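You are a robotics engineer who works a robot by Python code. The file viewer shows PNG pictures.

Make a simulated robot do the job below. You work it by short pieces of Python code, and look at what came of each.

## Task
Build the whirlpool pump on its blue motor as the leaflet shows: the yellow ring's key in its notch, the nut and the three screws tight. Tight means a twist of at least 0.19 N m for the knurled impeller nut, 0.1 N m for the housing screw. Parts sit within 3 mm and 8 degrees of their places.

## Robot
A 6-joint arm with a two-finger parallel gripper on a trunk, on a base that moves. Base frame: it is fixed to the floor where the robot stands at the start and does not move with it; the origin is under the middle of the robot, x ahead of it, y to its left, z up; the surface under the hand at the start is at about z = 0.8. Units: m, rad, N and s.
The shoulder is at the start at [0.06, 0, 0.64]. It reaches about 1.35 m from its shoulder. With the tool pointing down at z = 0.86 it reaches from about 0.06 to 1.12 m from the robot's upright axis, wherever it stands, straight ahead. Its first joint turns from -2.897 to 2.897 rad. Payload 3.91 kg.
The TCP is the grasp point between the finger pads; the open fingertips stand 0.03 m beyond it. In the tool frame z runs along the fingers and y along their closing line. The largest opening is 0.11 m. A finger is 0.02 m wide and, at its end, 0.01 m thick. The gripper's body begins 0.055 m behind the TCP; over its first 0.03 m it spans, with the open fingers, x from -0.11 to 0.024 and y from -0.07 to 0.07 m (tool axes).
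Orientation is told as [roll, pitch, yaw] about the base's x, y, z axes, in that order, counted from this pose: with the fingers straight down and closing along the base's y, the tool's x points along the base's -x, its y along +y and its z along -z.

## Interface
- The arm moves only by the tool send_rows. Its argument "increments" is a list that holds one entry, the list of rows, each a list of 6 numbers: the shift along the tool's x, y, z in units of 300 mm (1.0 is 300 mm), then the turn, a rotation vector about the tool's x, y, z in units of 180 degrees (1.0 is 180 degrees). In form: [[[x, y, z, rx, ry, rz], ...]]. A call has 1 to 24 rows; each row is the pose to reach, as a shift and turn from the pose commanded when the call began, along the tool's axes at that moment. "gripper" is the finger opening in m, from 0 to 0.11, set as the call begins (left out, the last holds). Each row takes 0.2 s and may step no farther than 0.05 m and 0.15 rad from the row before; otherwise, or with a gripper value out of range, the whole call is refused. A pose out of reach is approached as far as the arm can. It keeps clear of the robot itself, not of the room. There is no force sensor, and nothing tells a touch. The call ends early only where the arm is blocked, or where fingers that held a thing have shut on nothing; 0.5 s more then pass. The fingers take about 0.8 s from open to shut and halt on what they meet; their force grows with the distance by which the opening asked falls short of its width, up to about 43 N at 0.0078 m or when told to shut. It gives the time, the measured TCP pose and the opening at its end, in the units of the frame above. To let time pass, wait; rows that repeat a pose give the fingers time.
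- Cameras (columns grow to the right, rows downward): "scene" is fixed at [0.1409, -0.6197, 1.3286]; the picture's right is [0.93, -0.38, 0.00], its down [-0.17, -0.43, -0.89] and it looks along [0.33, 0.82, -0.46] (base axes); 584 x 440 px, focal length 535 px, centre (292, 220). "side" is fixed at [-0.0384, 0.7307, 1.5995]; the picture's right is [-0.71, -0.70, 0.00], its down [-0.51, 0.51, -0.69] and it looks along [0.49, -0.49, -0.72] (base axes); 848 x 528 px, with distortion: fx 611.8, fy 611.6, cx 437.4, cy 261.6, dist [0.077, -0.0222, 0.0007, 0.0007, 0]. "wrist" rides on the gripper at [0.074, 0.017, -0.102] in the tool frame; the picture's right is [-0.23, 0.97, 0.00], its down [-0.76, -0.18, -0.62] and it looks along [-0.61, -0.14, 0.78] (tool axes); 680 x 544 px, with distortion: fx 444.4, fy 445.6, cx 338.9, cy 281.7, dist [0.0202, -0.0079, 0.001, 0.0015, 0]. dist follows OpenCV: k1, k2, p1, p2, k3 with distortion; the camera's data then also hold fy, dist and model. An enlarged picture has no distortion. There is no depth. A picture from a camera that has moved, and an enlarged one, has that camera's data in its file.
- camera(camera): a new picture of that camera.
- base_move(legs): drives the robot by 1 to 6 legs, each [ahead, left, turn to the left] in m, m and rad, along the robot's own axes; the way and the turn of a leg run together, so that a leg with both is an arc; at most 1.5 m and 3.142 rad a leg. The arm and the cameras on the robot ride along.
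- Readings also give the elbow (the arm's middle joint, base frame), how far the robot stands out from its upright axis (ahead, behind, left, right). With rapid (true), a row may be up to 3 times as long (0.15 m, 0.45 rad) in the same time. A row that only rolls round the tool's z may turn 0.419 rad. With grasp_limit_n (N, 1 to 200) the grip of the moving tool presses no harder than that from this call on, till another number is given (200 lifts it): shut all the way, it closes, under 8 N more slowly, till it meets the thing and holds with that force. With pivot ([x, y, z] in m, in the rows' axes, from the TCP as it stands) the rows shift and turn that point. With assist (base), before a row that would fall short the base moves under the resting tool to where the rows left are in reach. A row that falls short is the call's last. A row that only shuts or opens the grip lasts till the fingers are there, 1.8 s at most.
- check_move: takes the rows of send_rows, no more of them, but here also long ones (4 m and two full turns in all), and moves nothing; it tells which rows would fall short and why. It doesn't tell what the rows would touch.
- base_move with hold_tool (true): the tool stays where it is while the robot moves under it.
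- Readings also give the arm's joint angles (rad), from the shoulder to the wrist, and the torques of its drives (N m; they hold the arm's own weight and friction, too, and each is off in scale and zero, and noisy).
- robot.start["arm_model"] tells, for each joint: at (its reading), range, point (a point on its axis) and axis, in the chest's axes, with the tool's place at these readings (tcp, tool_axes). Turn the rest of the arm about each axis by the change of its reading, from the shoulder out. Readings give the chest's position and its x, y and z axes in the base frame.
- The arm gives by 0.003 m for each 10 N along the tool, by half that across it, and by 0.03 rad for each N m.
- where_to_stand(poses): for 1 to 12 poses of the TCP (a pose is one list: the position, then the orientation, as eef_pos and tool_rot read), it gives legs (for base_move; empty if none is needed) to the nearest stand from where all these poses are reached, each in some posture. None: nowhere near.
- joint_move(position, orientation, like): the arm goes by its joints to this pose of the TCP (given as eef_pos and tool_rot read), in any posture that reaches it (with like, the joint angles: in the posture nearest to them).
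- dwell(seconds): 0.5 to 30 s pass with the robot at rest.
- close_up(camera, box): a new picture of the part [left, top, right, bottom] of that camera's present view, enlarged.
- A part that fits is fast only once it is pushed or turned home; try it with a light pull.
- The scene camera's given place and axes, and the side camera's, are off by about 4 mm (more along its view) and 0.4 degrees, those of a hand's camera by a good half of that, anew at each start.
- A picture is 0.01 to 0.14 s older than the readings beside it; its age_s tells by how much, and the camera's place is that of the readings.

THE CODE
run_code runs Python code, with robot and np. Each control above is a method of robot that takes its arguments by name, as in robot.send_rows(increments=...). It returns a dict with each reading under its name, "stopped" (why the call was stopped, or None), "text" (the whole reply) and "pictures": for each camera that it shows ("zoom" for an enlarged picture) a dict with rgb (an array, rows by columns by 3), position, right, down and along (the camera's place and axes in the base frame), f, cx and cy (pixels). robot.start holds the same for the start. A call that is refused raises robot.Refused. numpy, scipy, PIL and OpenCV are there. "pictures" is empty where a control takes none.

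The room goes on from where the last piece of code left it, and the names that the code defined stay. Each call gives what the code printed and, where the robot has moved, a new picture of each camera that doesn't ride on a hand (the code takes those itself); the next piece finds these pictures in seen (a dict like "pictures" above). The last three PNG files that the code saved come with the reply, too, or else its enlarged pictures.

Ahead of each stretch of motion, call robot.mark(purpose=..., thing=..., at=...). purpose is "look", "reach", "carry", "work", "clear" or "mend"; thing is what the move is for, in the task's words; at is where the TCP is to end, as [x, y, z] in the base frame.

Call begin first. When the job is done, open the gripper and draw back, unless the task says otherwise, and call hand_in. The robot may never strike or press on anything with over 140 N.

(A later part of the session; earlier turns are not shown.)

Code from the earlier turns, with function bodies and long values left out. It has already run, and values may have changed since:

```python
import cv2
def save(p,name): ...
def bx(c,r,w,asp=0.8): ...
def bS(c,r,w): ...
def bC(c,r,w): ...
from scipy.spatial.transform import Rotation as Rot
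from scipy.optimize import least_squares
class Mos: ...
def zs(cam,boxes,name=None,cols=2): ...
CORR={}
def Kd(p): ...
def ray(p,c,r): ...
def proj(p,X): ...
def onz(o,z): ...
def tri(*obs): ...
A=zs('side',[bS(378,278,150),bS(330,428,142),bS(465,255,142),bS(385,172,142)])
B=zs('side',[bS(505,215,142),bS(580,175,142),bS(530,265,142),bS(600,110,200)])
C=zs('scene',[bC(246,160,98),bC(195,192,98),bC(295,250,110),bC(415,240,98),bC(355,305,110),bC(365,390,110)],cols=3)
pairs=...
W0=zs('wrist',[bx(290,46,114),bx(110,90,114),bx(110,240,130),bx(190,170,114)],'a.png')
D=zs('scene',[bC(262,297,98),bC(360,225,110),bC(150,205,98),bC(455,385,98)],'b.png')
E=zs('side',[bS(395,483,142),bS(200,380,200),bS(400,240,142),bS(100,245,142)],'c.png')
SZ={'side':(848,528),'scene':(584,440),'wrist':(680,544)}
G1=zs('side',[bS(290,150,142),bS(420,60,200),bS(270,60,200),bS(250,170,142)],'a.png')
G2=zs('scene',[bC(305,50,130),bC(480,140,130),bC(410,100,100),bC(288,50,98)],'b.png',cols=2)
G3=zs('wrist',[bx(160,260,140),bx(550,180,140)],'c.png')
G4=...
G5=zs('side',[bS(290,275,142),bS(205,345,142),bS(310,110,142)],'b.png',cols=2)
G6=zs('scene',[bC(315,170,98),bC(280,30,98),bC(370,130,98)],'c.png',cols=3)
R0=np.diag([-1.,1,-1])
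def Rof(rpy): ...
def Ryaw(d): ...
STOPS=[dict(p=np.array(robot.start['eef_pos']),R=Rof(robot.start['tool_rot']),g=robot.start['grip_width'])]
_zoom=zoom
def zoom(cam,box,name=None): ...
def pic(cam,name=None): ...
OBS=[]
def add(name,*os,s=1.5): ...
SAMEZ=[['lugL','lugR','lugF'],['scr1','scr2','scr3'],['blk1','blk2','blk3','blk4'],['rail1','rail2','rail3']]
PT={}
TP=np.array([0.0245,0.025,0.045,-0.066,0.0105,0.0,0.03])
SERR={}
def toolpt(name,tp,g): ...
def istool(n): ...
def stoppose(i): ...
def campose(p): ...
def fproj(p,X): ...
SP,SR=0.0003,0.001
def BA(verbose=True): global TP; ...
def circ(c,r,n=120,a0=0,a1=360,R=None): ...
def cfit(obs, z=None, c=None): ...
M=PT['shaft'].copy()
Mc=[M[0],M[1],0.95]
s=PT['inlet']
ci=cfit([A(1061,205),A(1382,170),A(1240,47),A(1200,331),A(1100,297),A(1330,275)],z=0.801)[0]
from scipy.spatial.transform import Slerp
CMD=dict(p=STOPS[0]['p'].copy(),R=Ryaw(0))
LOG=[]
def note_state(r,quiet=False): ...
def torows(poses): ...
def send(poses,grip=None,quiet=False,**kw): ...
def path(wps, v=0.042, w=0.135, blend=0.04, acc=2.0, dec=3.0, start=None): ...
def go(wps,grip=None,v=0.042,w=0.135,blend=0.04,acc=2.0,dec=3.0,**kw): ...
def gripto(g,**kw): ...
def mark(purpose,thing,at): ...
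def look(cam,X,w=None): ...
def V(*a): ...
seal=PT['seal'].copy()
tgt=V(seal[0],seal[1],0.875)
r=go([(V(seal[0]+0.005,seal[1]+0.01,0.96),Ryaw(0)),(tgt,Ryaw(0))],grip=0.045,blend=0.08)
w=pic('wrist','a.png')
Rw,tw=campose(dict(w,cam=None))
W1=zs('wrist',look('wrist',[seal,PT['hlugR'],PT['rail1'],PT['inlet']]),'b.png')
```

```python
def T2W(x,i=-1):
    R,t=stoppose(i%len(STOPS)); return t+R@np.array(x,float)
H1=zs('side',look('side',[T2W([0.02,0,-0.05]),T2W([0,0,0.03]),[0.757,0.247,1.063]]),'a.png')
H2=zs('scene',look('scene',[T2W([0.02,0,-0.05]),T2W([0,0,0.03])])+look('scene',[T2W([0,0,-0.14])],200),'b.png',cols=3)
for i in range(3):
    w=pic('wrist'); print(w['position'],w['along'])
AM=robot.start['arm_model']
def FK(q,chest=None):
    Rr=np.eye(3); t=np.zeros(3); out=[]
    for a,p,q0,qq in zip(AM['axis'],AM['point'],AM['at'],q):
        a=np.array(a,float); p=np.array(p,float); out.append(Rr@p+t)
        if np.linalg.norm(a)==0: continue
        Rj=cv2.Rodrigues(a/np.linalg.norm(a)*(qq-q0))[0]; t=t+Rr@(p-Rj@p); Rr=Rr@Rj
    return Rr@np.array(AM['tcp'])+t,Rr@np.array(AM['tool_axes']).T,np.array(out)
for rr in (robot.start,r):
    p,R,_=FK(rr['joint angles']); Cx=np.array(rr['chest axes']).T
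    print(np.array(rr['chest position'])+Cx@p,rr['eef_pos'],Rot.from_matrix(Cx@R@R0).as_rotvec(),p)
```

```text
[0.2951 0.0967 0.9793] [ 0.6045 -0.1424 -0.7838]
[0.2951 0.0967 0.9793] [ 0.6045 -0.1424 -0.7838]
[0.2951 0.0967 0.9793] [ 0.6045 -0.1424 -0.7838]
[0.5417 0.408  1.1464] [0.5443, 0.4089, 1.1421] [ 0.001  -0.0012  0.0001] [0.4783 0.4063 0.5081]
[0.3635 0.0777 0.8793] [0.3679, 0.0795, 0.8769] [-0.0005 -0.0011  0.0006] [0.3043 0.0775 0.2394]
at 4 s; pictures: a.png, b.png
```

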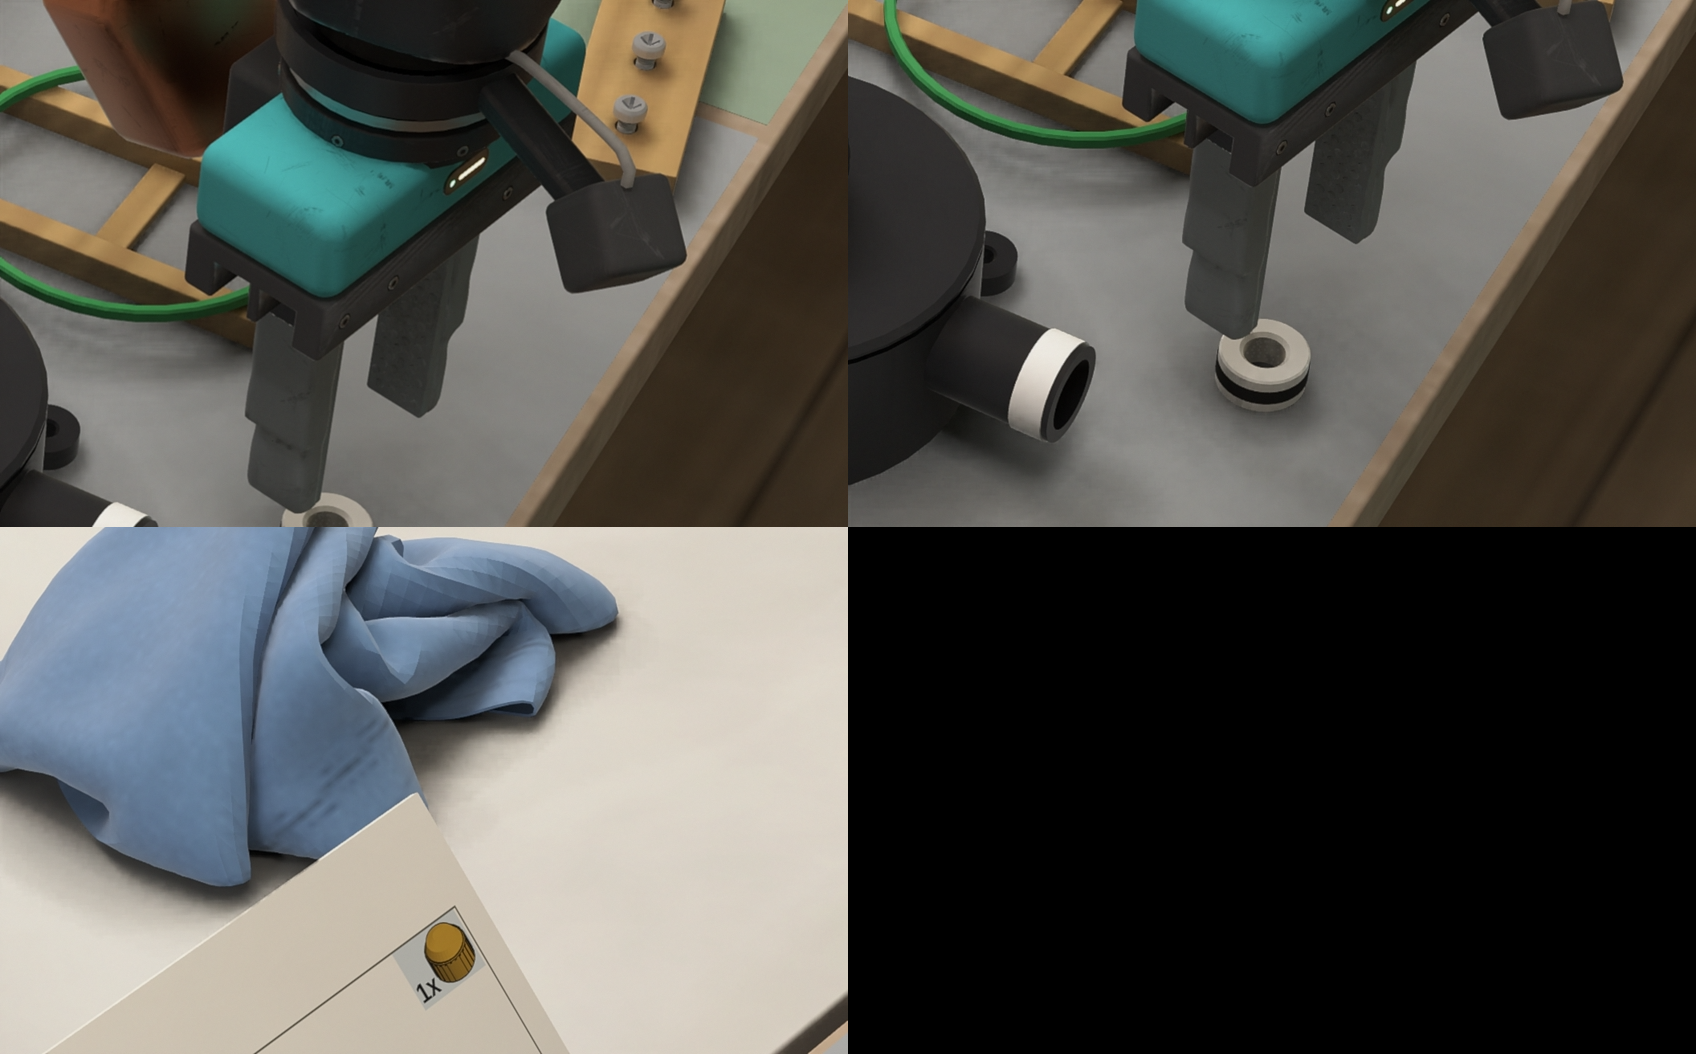

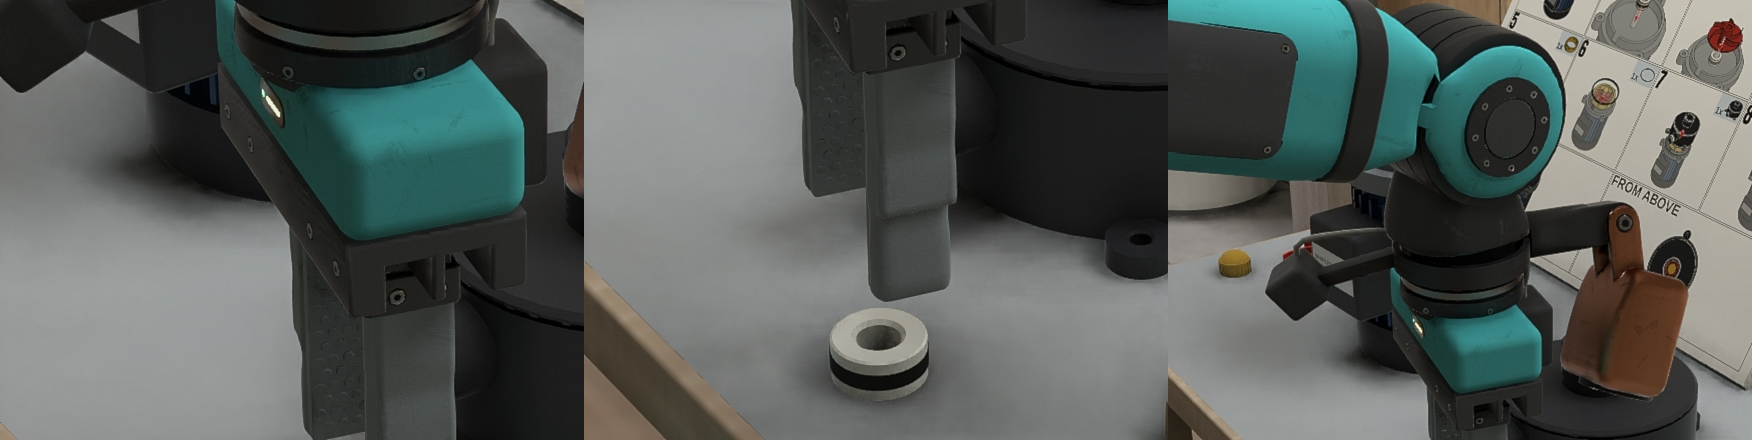

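```python
def rawpose(p):
    if '_R' not in p:
        R=np.array([p['right'],p['down'],p['along']],float).T
        u,_,v=np.linalg.svd(R); p['_R']=u@v
    return p['_R'],np.array(p['position'],float)
Rw,tw=rawpose(w); HE_R=STOPS[1]['R'].T@Rw; HE_t=V(0.0735,0.017,-0.102)
def campose(p):
    if p.get('cam')=='wrist':
        Rs,ts=stoppose(p['stop']); R=Rs@HE_R; t=ts+Rs@HE_t
    else: R,t=rawpose(p)
    c=CORR.get(p.get('cam'))
    if c is not None:
        t=t+R@c[3:6]; R=R@cv2.Rodrigues(np.array(c[:3]))[0]
    return R,t
def camstop(p):
    R,t=rawpose(p); Rs=R@HE_R.T; return Rs,t-Rs@HE_t
STOPS[0]['w']=camstop(W0.ps[0]); STOPS[1]['w']=camstop(w)
add('rs+2',H1(345,321),H2(227,111)); add('rs+1',H1(393,284),H2(250,145)); add('rs-1',H1(508,193),H2(310,232)); add('rs-2',H2(336,269))
add('seal',W1(331,265)); add('hlugR',W1(1031,273),s=3)
add('f+-',H1(418,418),s=4); add('f--',H1(367,385),s=4)
add('leaftop',H1(417,793),G2(350,637),s=2.5)
SP,SR=0.001,0.002
BA()
for k in ['seal','shaft','leaftop','tabc','nut']: print(k,PT[k])
def cmp(i):
    R,t=stoppose(i); s=STOPS[i]
    f=lambda R2,t2:(np.round(1000*(t2-t),1),np.round(1000*Rot.from_matrix(R2@R.T).as_rotvec(),1))
    print(i,'eef',*f(s['R'],s['p']),'cmd',*f(s.get('cR',Ryaw(0)),s.get('cp',s['p'])),'cam',*(f(*s['w']) if 'w' in s else ''))
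cmp(0);cmp(1)
print(cfit([W1(218,265),W1(443,263),W1(331,159),W1(331,373)],z=PT['seal'][2]),cfit([W1(237,260),W1(425,258),W1(331,170),W1(331,350)],z=PT['seal'][2]-0.0012),cfit([W1(131,265),W1(532,263),W1(331,48),W1(331,447)],z=PT['seal'][2]-0.001))
```

```text
scene [ 0.0048 -0.0027 -0.0019  0.0005 -0.0001  0.0094]
side [ 0.0012 -0.0004  0.0016 -0.0016  0.0015 -0.0006]
wrist [-0.0013  0.0018  0.0035 -0.0004  0.0031  0.0002]
TP [ 0.0231  0.0251  0.0457 -0.063   0.0098  0.0003  0.0302] rms 0.41217299266096724
  res hlugR side 0 [-2.7949 -0.6816]
stop 0 [ 0.0001 -0.0005  0.0006  0.0002  0.      0.0002]
stop 1 [-0.0006 -0.     -0.0005 -0.0004 -0.0005 -0.    ]
seal [0.3678 0.0798 0.8122]
shaft [0.446  0.3713 0.9963]
leaftop [0.7587 0.2494 1.0629]
tabc [0.2145 0.5583 0.7999]
nut [0.3274 0.5421 0.8117]
0 eef [-0.2 -0.  -0.2] [-0.1  0.5 -0.6] cmd [-0.2 -0.  -0.2] [ 0.9 -1.5  0.4] cam [2.4 1.7 0.1] [ 1.2 -3.3 -1.7]
1 eef [0.4 0.5 0. ] [0.6 0.  0.5] cmd [-0.1 -0.  -1.9] [ 1.6 -2.   1.5] cam [0.8 0.5 0.3] [0.6 0.  0.5]
(array([0.3681, 0.0797, 0.8122]), np.float64(0.00753), np.float64(0.0)) (array([0.3681, 0.0797, 0.811 ]), np.float64(0.00634), np.float64(0.02)) (array([0.3677, 0.0798, 0.8112]), np.float64(0.01375), np.float64(0.28))
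at 4 s; pictures: none, as the robot has not moved
```

```python
OFF=CMD['p']-stoppose(1)[1]; print(OFF)
seal=PT['seal'].copy(); M=PT['shaft'].copy()
g=V(seal[0],seal[1],0.8325)
mark('reach','seal',g)
go([(g+OFF,Ryaw(0))],v=0.025,acc=1,dec=2)
gripto(0.0,grasp_limit_n=35)
i_seal=len(STOPS)-1
Wg=zs('wrist',look('wrist',[seal],150))
if 0.022<STOPS[-1]['g']<0.03:
    t=V(M[0],M[1],0.9963+0.0325+0.008)
    mark('carry','seal',V(M[0],M[1],0.9815))
    go([(V(seal[0],seal[1]+0.01,0.99),Ryaw(0)),(V(0.415,0.26,1.055),Ryaw(0)),(t+V(0,0,-0.001),Ryaw(0))],blend=0.08)
    w=pic('wrist'); STOPS[-1]['w']=camstop(w)
    W2=zs('wrist',look('wrist',[T2W([0,0,0.0205])],150)+look('wrist',[PT['lugL'],PT['lugR']]))
    save(np.vstack([np.hstack([W2.ps[0]['rgb'],W2.ps[1]['rgb']]),np.hstack([W2.ps[2]['rgb'],w['rgb']])]),'a.png')
    H1=zs('side',look('side',[T2W([0.02,0,-0.05]),T2W([0,0,0.04])]),'b.png')
    H2=zs('scene',look('scene',[T2W([0.02,0,-0.05]),T2W([0,0,0.04])]),'c.png')
```

```text
[-0.0001 -0.     -0.0019]
#2 t=5.6 p [0.3688 0.081  0.8321] rot [-0.001, 0.004, -0.001] g 0.0447 err mm [1.1 1.2 1.5] mrad [-1.  4. -1.] tq [-0.62, -1.52, 2.5, -21.17, -0.17, 0.01, 0.17] 
#3 t=6.8 p [0.3686 0.081  0.8323] rot [-0.001, 0.005, -0.001] g 0.0257 err mm [0.9 1.2 1.7] mrad [-1.  5. -1.] tq [0.09, -1.79, 2.95, -21.41, -0.09, 0.11, 0.14] 
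#4 t=10.7 p [0.4467 0.3733 1.0375] rot [-0.001, -0.001, -0.001] g 0.0257 err mm [0.7 2.  1.7] mrad [-1. -1. -1.] tq [-0.07, -20.77, 2.94, -22.66, -0.18, 0.18, 0.15] 
Traceback (most recent call last):
  File "code13", line 16, in <module>
    save(np.vstack([np.hstack([W2.ps[0]['rgb'],W2.ps[1]['rgb']]),np.hstack([W2.ps[2]['rgb'],w['rgb']])]),'a.png')
                                                                 ~~~~~~~~~^^^^^^^^^^^^^^^^^^^^^^^^^^^^
ValueError: all the input array dimensions except for the concatenation axis must match exactly, but along dimension 0, the array at index 0 has size 545 and the array at index 1 has size 544
at 11 s; pictures: scene, side, 107_zoom.png, 108_zoom.png, 109_zoom.png
```

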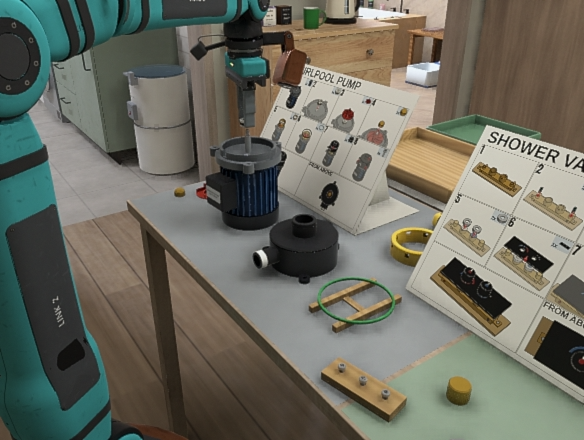

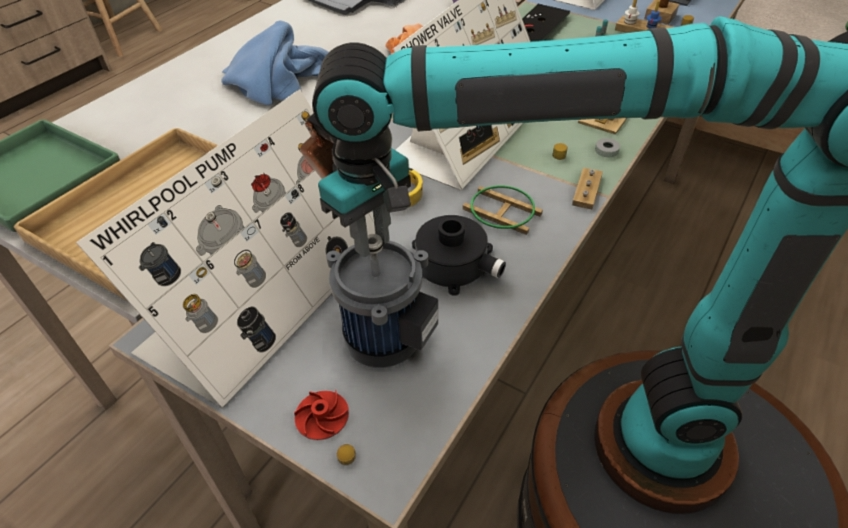

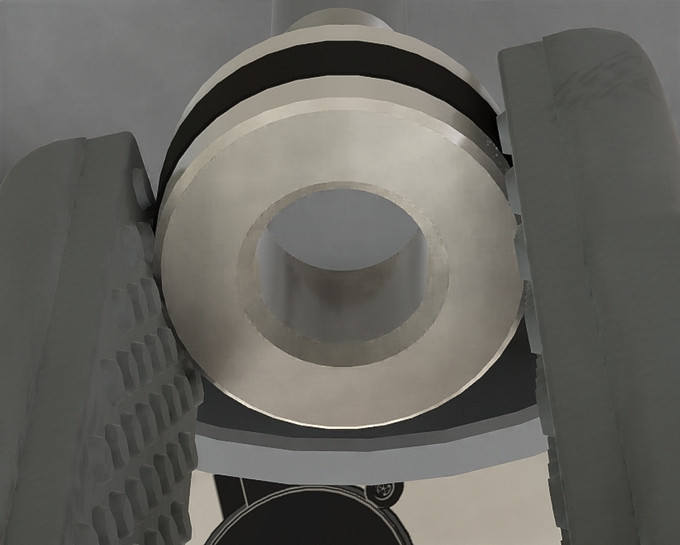

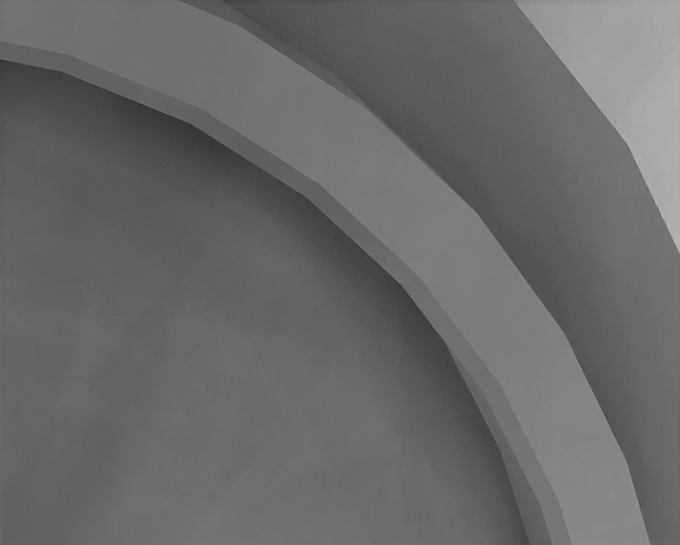

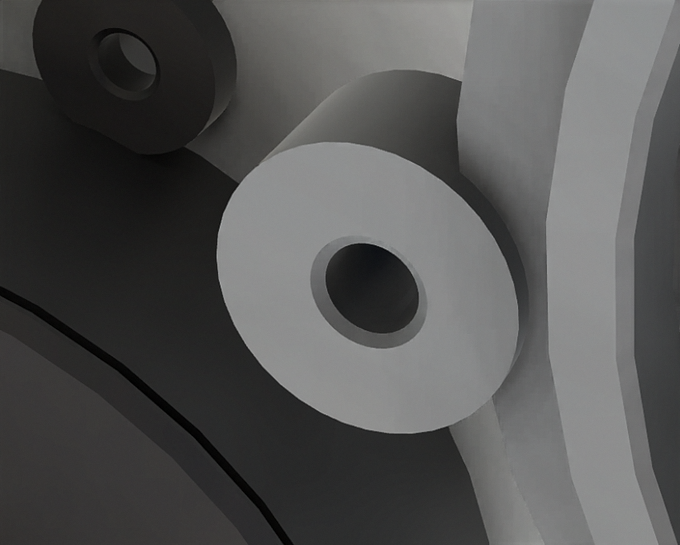

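```python
class Sheet:
    def __init__(s,ps,name=None,cols=2):
        s.ps=ps; s.org=[]; y=0; W=0
        for i in range(0,len(ps),cols):
            x=0
            for p in ps[i:i+cols]: s.org.append((x,y)); x+=p['rgb'].shape[1]
            W=max(W,x); y+=max(p['rgb'].shape[0] for p in ps[i:i+cols])
        s.im=np.zeros((y,W,3),np.uint8)
        for p,(x,y) in zip(ps,s.org): h,w=p['rgb'].shape[:2]; s.im[y:y+h,x:x+w]=p['rgb']
        if name: save(s.im,name)
    def __call__(s,c,r):
        for p,(x,y) in zip(s.ps,s.org):
            h,w=p['rgb'].shape[:2]
            if x<=c<x+w and y<=r<y+h: return (p,c-x,r-y)
    def draw(s,curves,name,gamma=1.0):
        im=(255*(s.im/255.)**gamma).astype(np.uint8)
        cols=[(255,0,255),(0,255,255),(0,255,0),(255,128,0),(80,80,255)]
        for p,(x,y) in zip(s.ps,s.org):
            h,w=p['rgb'].shape[:2]; sub=np.ascontiguousarray(im[y:y+h,x:x+w])
            for k,cv in enumerate(curves):
                for u in proj(p,cv):
                    if abs(u).max()<5000: cv2.circle(sub,(int(round(u[0])),int(round(u[1]))),1,cols[k%5],-1)
            im[y:y+h,x:x+w]=sub
        save(im,name)
BASE={c:pic(c) for c in SZ}
def Z(cam,X,w=None):
    b=dict(BASE[cam],stop=len(STOPS)-1); W,H=SZ[cam]; w=w or np.ceil(W/6)
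    return zoom(cam,bx(*proj(b,X)[0],w,H/W))
add('lugR',(W2.ps[2],368,292))
S1=Sheet([Z('side',T2W([0.02,0,-0.05])),Z('scene',T2W([0.02,0,-0.05])),Z('side',T2W([0,0,0.04])),Z('scene',T2W([0,0,0.04]))],'a.png')
S2=Sheet([Z('wrist',[M[0],M[1],0.965]),pic('wrist')],'b.png')
```

```text
at 11 s; pictures: a.png, b.png
```

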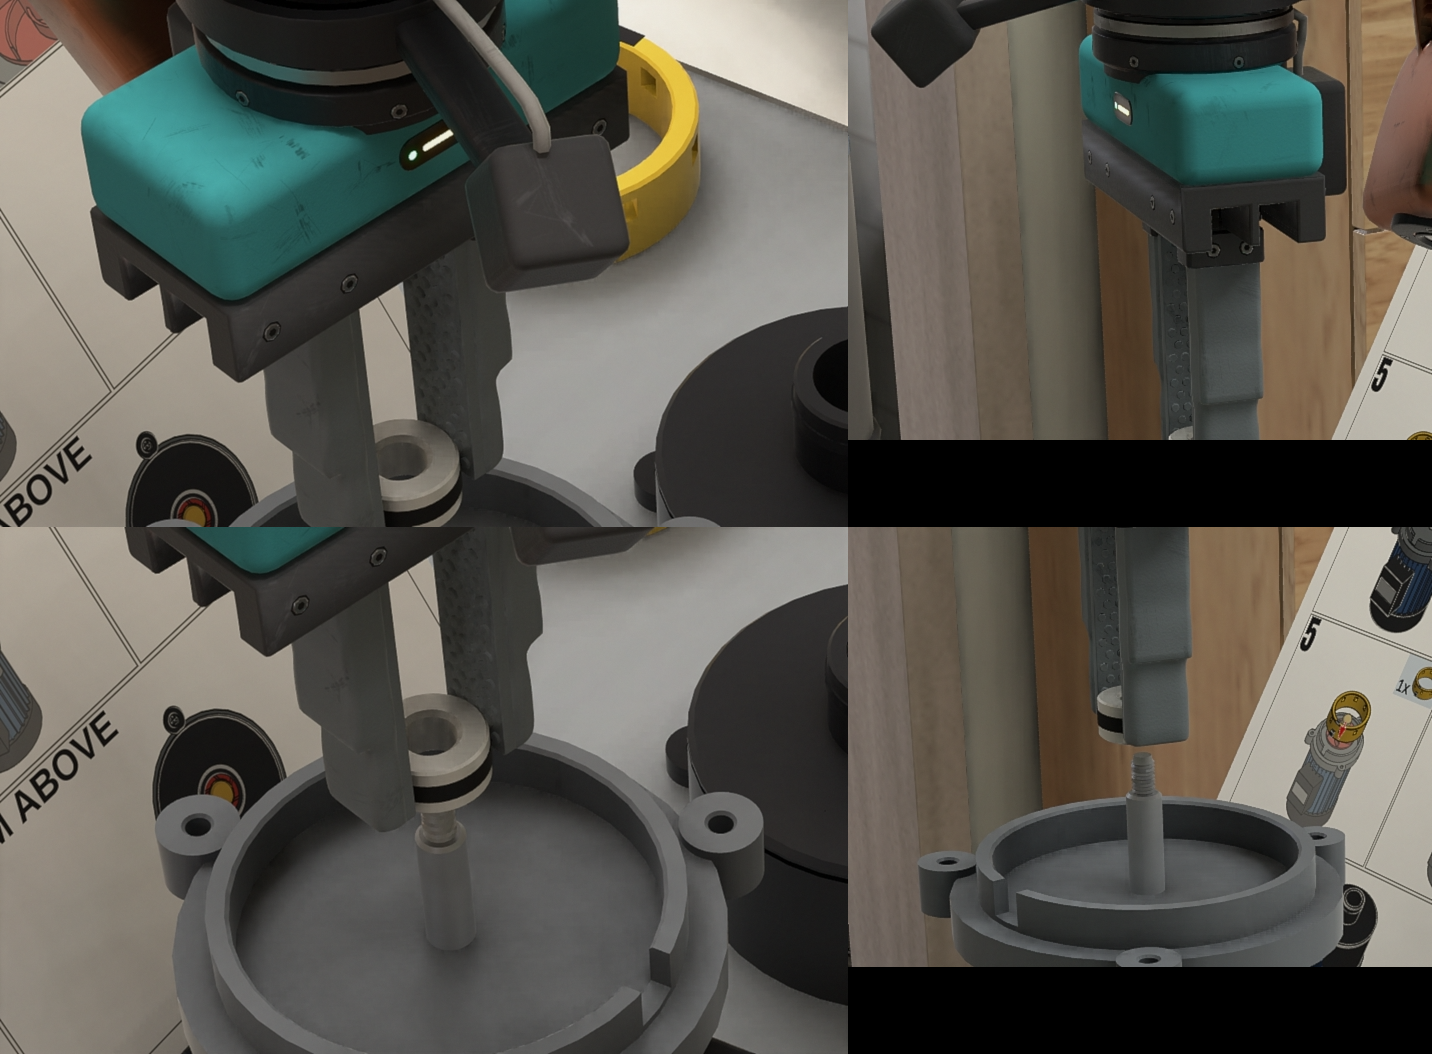

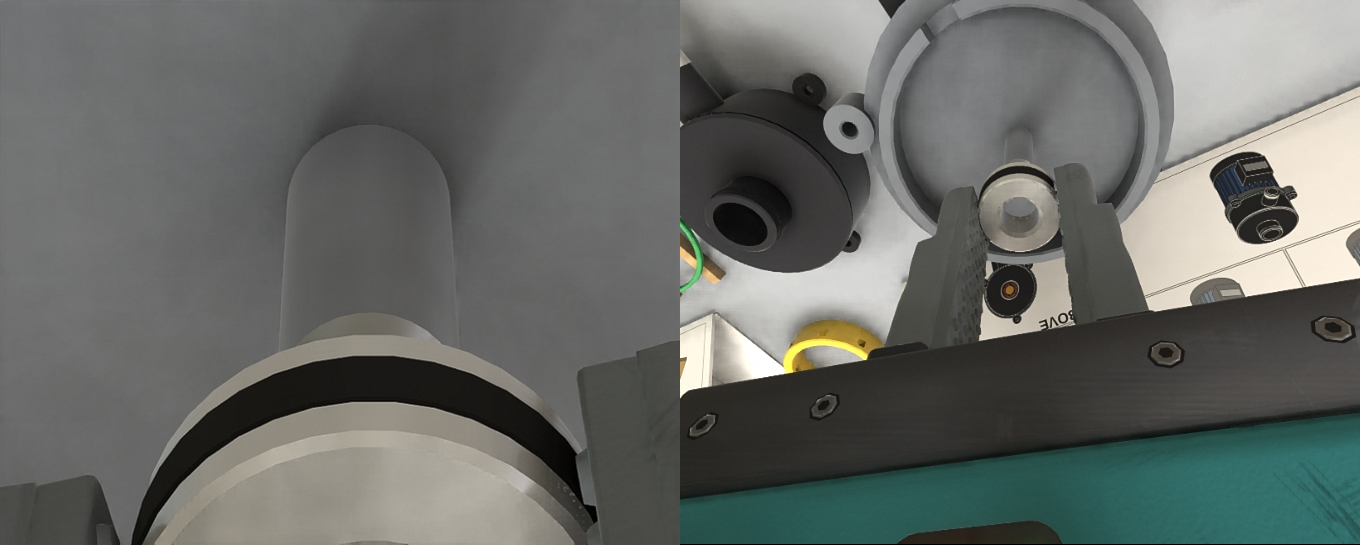

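```python
add('rs+2',S1(272,331),S1(1089,158)); add('rs+1',S1(349,283),S1(1107,170)); add('rs-1',S1(1152,203)); add('rs-2',S1(600,127),S1(1172,216))
add('sealH',(W2.ps[0],343,274),S1(432,733))
add('hlugL',(W2.ps[2],124,64),A(359,989),s=2)
BA()
for k in ['sealH','shaft','lugL','lugR','lugF','hlugL','hlugR']: print(k,PT[k])
cmp(4)
M=PT['shaft'].copy(); s=PT['sealH']
S2.draw([circ([M[0],M[1],0.949],0.006,30),circ([M[0],M[1],0.983],0.006,30),circ(s-[0,0,0.001],0.0137,60),circ([M[0],M[1],0.961],0.056,60)],'b.png')
S1.draw([circ([M[0],M[1],0.949],0.006,20),circ([M[0],M[1],0.983],0.006,20),circ(s-[0,0,0.001],0.0137,40),circ([M[0],M[1],0.961],0.056,60)],'a.png')
```

```text
scene [ 0.005  -0.0024 -0.0015  0.0005 -0.0001  0.0093]
side [ 0.0015 -0.0003  0.0021 -0.0023  0.0018 -0.0012]
wrist [-0.0012  0.0018  0.0035 -0.0004  0.0031  0.0001]
TP [ 0.0231  0.0252  0.0458 -0.063   0.0098  0.0004  0.0303] rms 0.4128528211879997
  res hlugR side 0 [-2.7872 -0.605 ]
stop 0 [ 0.0002 -0.0007  0.0004  0.0007  0.0004  0.0004]
stop 1 [-0.0007 -0.0002 -0.0006 -0.     -0.0001 -0.0001]
stop 4 [-0.      0.0005  0.0002 -0.001  -0.0009 -0.0001]
sealH [0.4455 0.3725 1.0171]
shaft [0.4465 0.3718 0.9964]
lugL [0.3885 0.4167 0.9518]
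lugR [0.4245 0.3025 0.9518]
lugF [0.516  0.3938 0.9518]
hlugL [0.4305 0.2214 0.8081]
hlugR [0.4567 0.1039 0.8073]
4 eef [1.  0.9 0.1] [ 0.  -0.5 -0.2] cmd [ 0.3 -1.1 -1.6] [1.  0.5 0.8] cam [ 0.3 -0.  -0.4] [ 2.3 -0.9  0.3]
at 11 s; pictures: b.png, a.png
```

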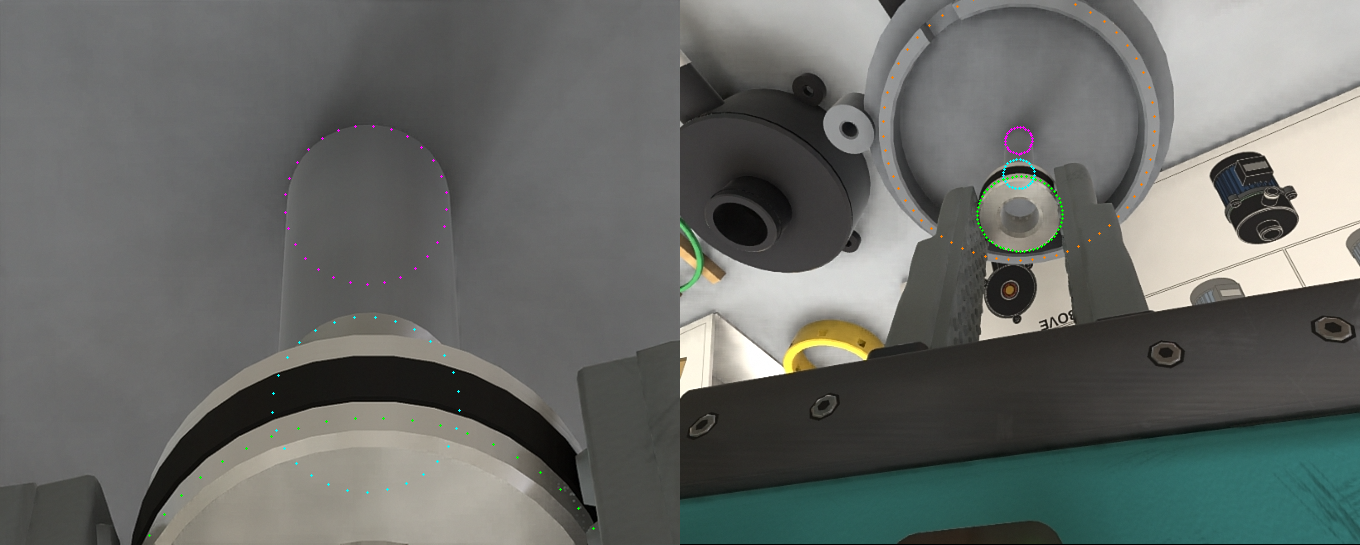

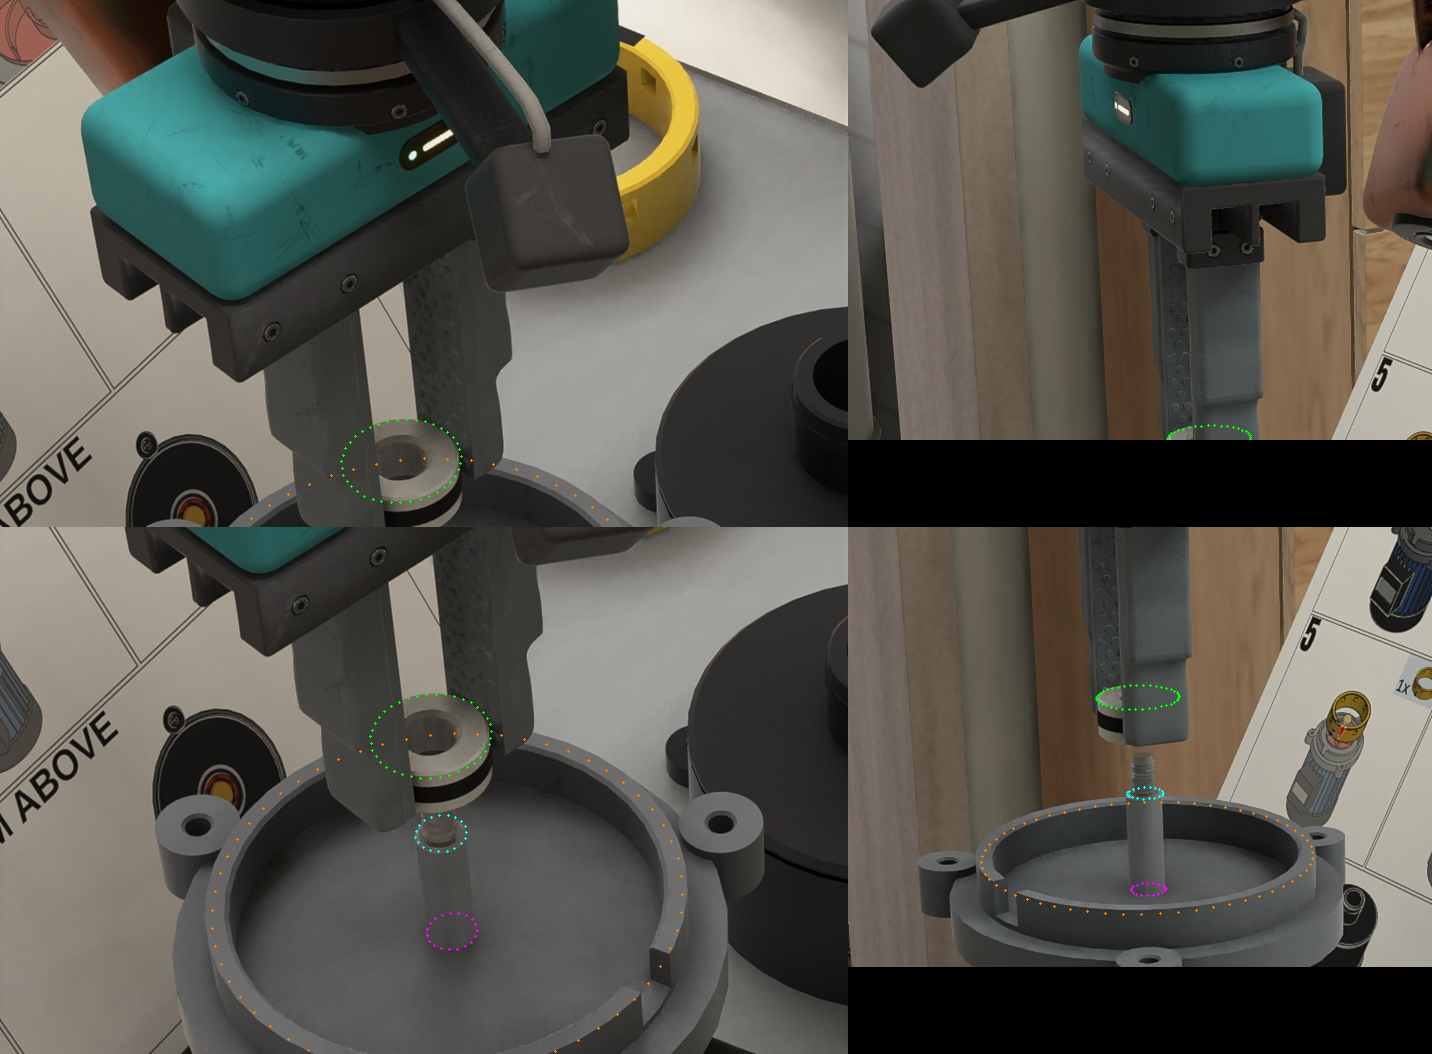

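```python
def rel(dx=0,dy=0,dz=0,R=None): return (CMD['p']+V(dx,dy,dz),CMD['R'] if R is None else R)
mark('carry','seal',V(M[0],M[1],0.9815))
go([rel(0.0009,-0.0005,-0.006),rel(0.0009,-0.0005,-0.056)],v=0.009,blend=0.003,acc=1,dec=2)
S1=Sheet([Z('side',T2W([0,0,0.02])),Z('scene',T2W([0,0,0.02])),Z('wrist',T2W([0,0,0.02]),150)],'a.png')
```

```text
#5 t=12.8 p [0.4462 0.3714 0.9819] rot [0.002, -0.002, -0.002] g 0.0252 err mm [-0.7  0.6  2.1] mrad [ 2. -2. -2.] tq [0.98, -19.53, 2.67, -20.93, -1.23, 0.94, 0.27]
at 13 s; pictures: scene, side, a.png
```

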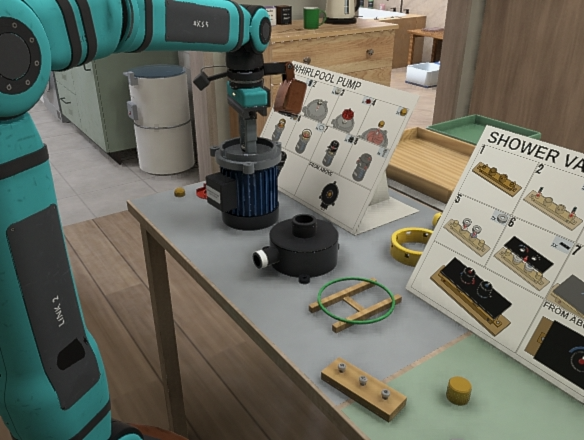

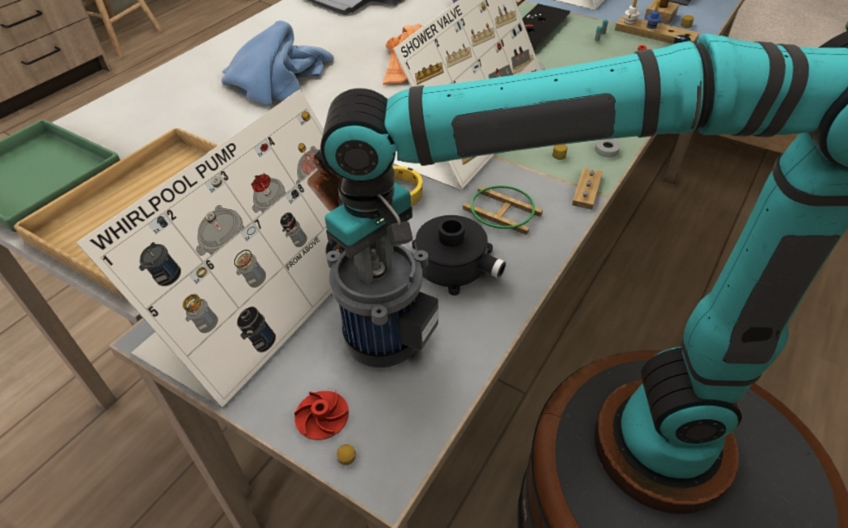

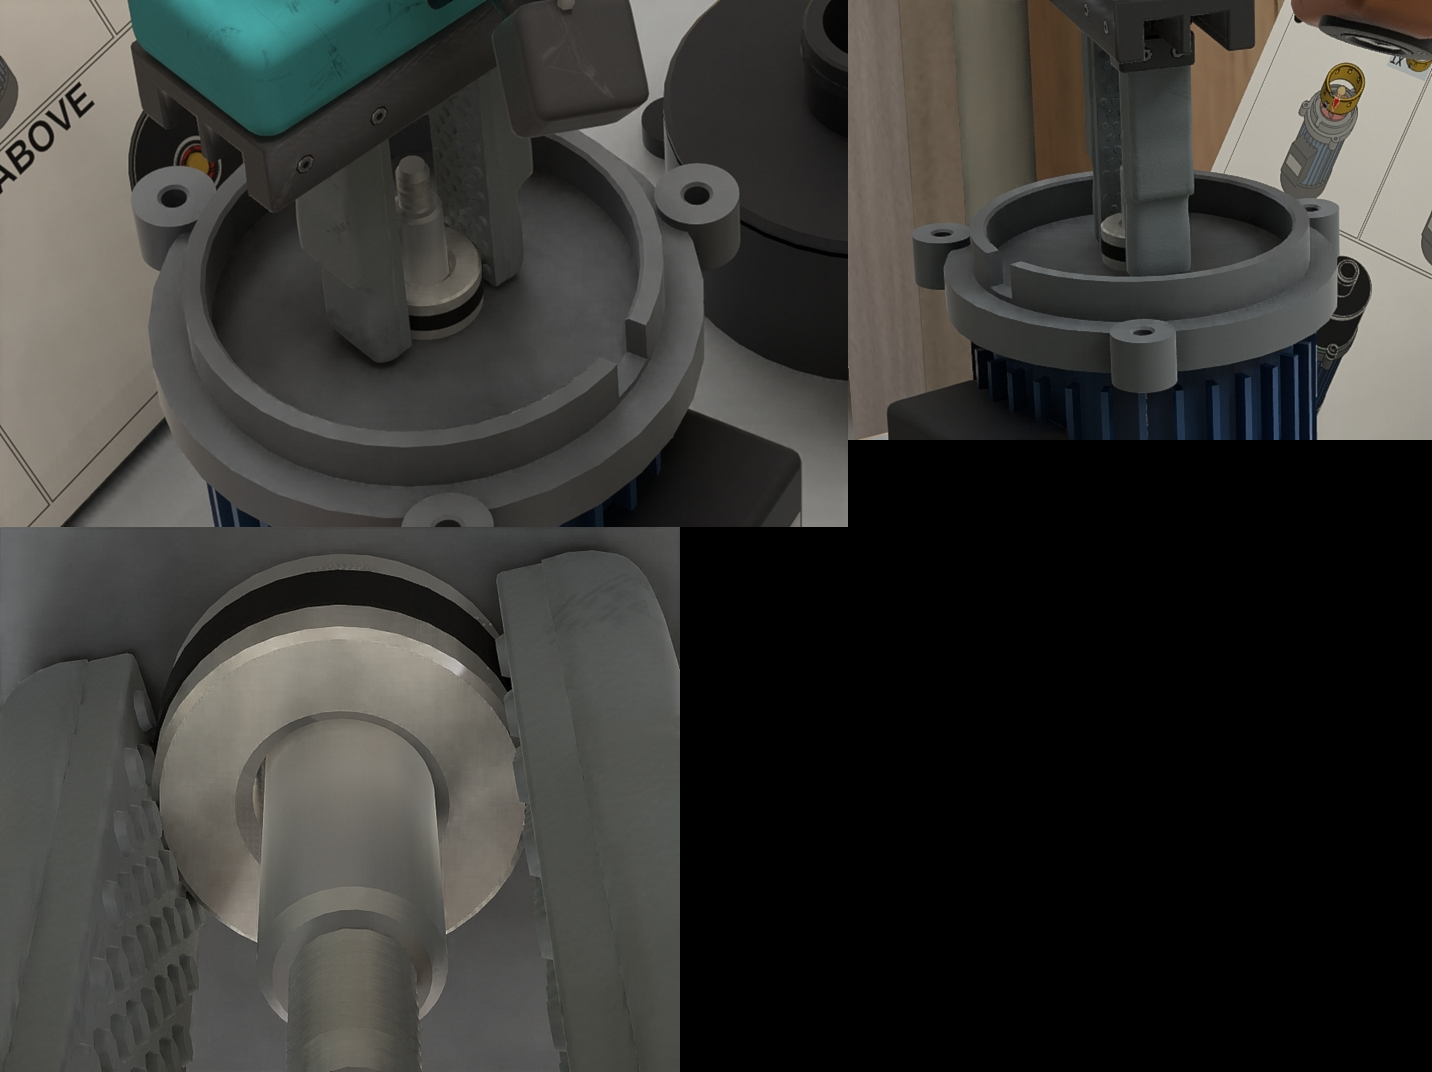

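```python
def Jac(q):
    Rr=np.eye(3); t=np.zeros(3); ax=[];pt=[]
    for a,p,q0,qq in zip(AM['axis'],AM['point'],AM['at'],q):
        a=np.array(a,float); p=np.array(p,float); pt.append(Rr@p+t); ax.append(Rr@a)
        if np.linalg.norm(a)==0: continue
        Rj=cv2.Rodrigues(a/np.linalg.norm(a)*(qq-q0))[0]; t=t+Rr@(p-Rj@p); Rr=Rr@Rj
    return np.array(ax),np.array(pt),Rr@np.array(AM['tcp'])+t,Rr@np.array(AM['tool_axes']).T
def force(i0,i=-1,tip=(0,0,0.025)):
    ax,pt,tcp,R=Jac(STOPS[i]['q']); X=tcp+R@np.array(tip); J=np.cross(ax,X-pt)
    d=STOPS[i]['tq']-STOPS[i0]['tq']; wgt=1/V(0.8,1.2,1e6,0.8,0.15,0.15,1e6)
    return np.round(np.linalg.lstsq(J*wgt[:,None],-d*wgt,rcond=None)[0],1)
mark('work','seal',V(M[0],M[1],0.981))
go([rel(0,0.0008,-0.005)],v=0.003,acc=1,dec=1); print(force(4))
a=Z('scene',V(M[0],M[1],0.96)); a2=Z('wrist',T2W([0,0,0.02]),150)
go([rel(0,0,0.0065)],v=0.004,acc=1,dec=1); print(force(4))
b=Z('scene',V(M[0],M[1],0.96)); b2=Z('wrist',T2W([0,0,0.02]),150)
S1=Sheet([a,b,a2,b2],'a.png')
```

```text
#6 t=13.5 p [0.4466 0.3727 0.9813] rot [0.002, -0.002, 0.0] g 0.0252 err mm [-0.3  1.1  6.5] mrad [ 2. -2.  0.] tq [1.35, -15.05, 3.05, -15.57, -0.87, 0.98, 0.14] 
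[ 0.3  4.5 11.7]
#7 t=14.6 p [0.4464 0.3705 0.9813] rot [0.0, 0.0, -0.002] g 0.0251 err mm [-0.5 -1.1  0. ] mrad [ 0.  0. -2.] tq [1.1, -21.42, 2.74, -22.58, -0.79, 0.64, 0.14] 
[-0.4  3.2 -0.6]
at 15 s; pictures: scene, side, a.png
```

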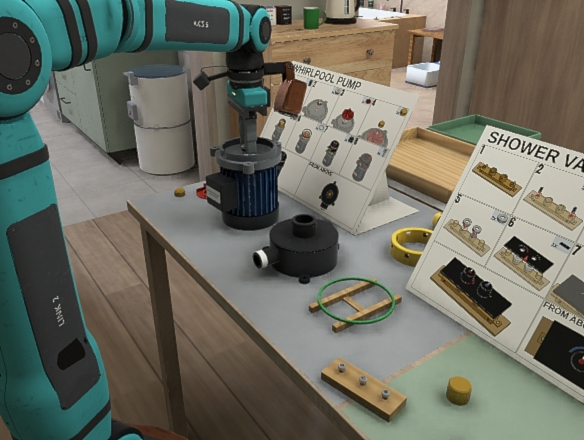

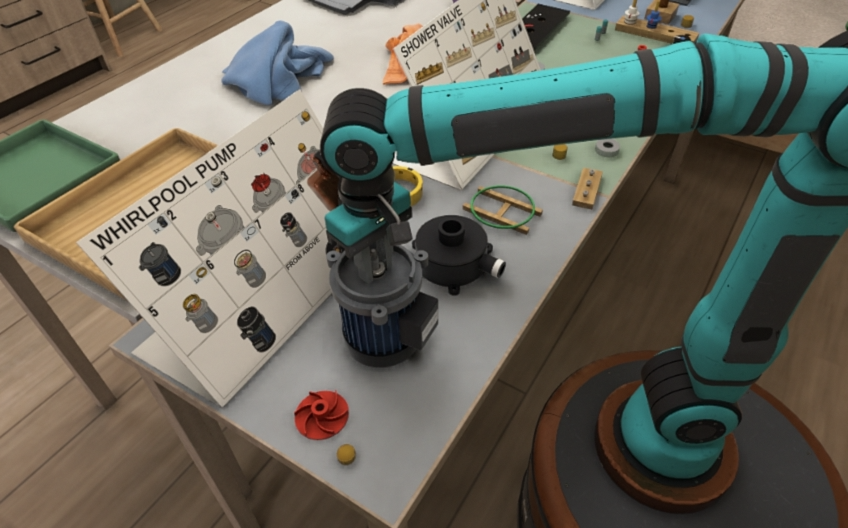

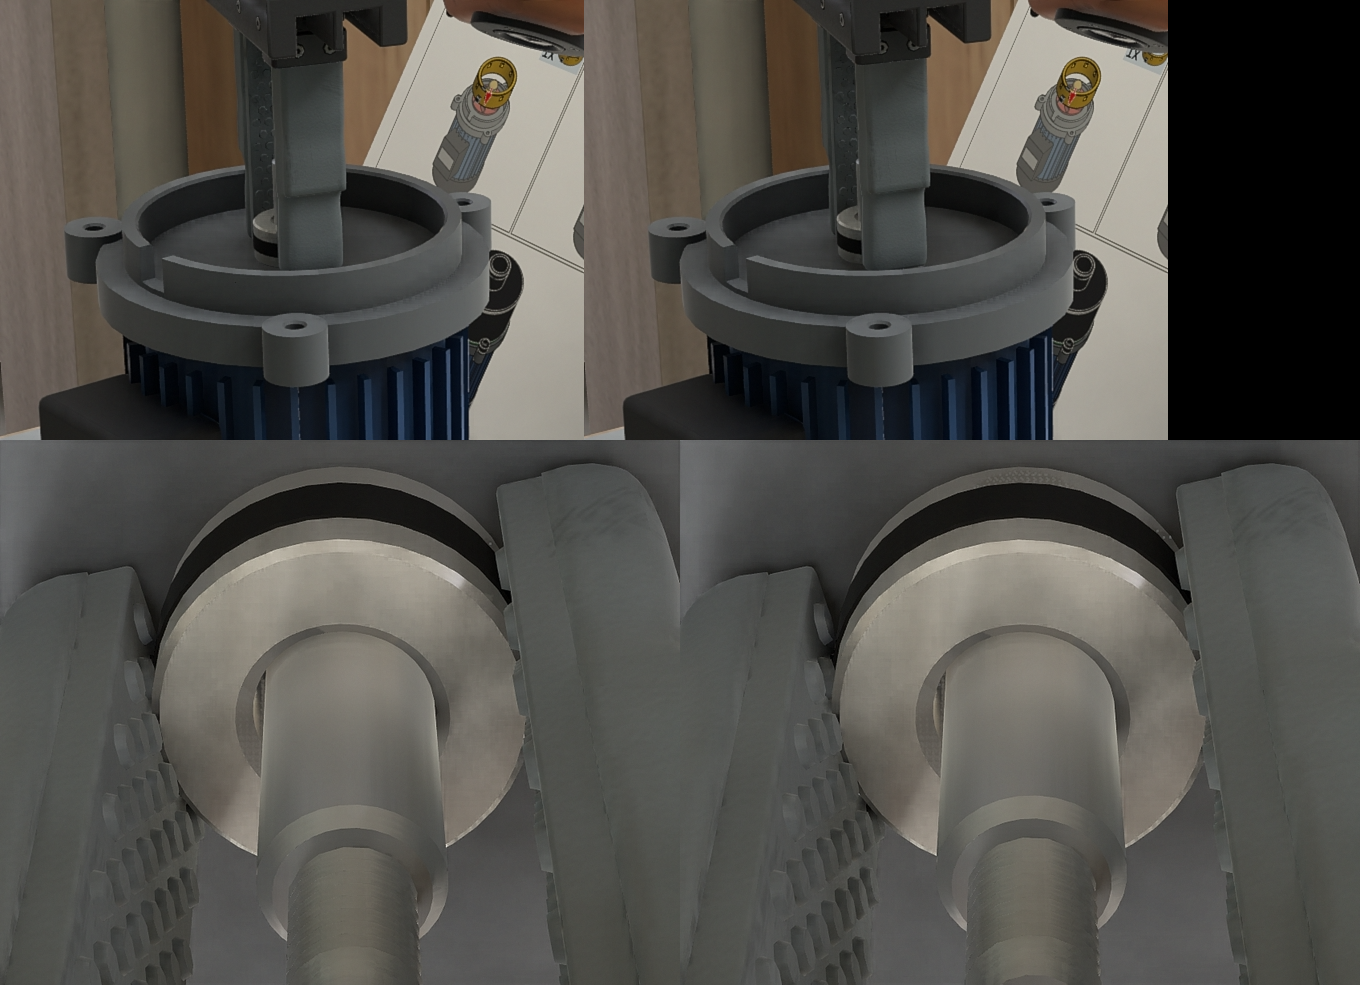

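```python
mark('clear','seal',V(M[0],M[1],1.04))
send([rel(0,0,-0.0015)]); gripto(0.042)
a=Z('scene',V(M[0],M[1],0.96))
ci=cfit([A(1061,205),A(1382,170),A(1240,47),A(1200,331),A(1100,297),A(1330,275)],z=0.8025)[0]
hub=cfit([A(1161,148),A(1260,137),A(1215,99),A(1205,187)],c=ci); print(ci,hub)
mark('reach','impeller',V(ci[0],ci[1],0.843))
go([(V(M[0],M[1],1.06),Ryaw(0)),(V(ci[0],ci[1],1.03),Ryaw(0)),(V(ci[0],ci[1],0.868),Ryaw(0))],blend=0.045)
w=pic('wrist'); STOPS[-1]['w']=camstop(w)
S1=Sheet([Z('side',T2W([0.02,0,-0.05])),Z('scene',T2W([0.02,0,-0.05])),Z('side',V(M[0],M[1],0.96)),Z('scene',V(M[0],M[1],0.96))],'a.png')
S2=Sheet([Z('wrist',hub[0]),Z('wrist',ci,280),w,Z('side',ci)],'b.png')
```

```text
#8 t=15.0 p [0.4463 0.3705 0.9814] rot [0.0, -0.002, -0.002] g 0.0251 err mm [-0.6 -1.1  1.6] mrad [-0. -2. -2.] tq [-0.76, -20.39, 3.17, -20.29, -0.64, 1.08, 0.15] 
#9 t=15.9 p [0.4465 0.3714 0.982 ] rot [0.0, -0.002, -0.002] g 0.0425 err mm [-0.4 -0.2  2.2] mrad [-0. -2. -2.] tq [-1.09, -20.06, 2.57, -22.17, -0.21, 0.19, 0.22] 
[0.4037 0.5276 0.8025] (array([0.4037, 0.5276, 0.8219]), np.float64(0.01186), np.float64(0.3))
#10 t=18.6 p [0.4041 0.5259 0.8706] rot [-0.003, -0.001, -0.001] g 0.0425 err mm [ 0.4 -1.7  2.6] mrad [-3. -1. -1.] tq [-0.32, -29.79, 3.17, -21.48, -0.32, 0.04, 0.18]
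at 19 s; pictures: scene, side, a.png, b.png
```

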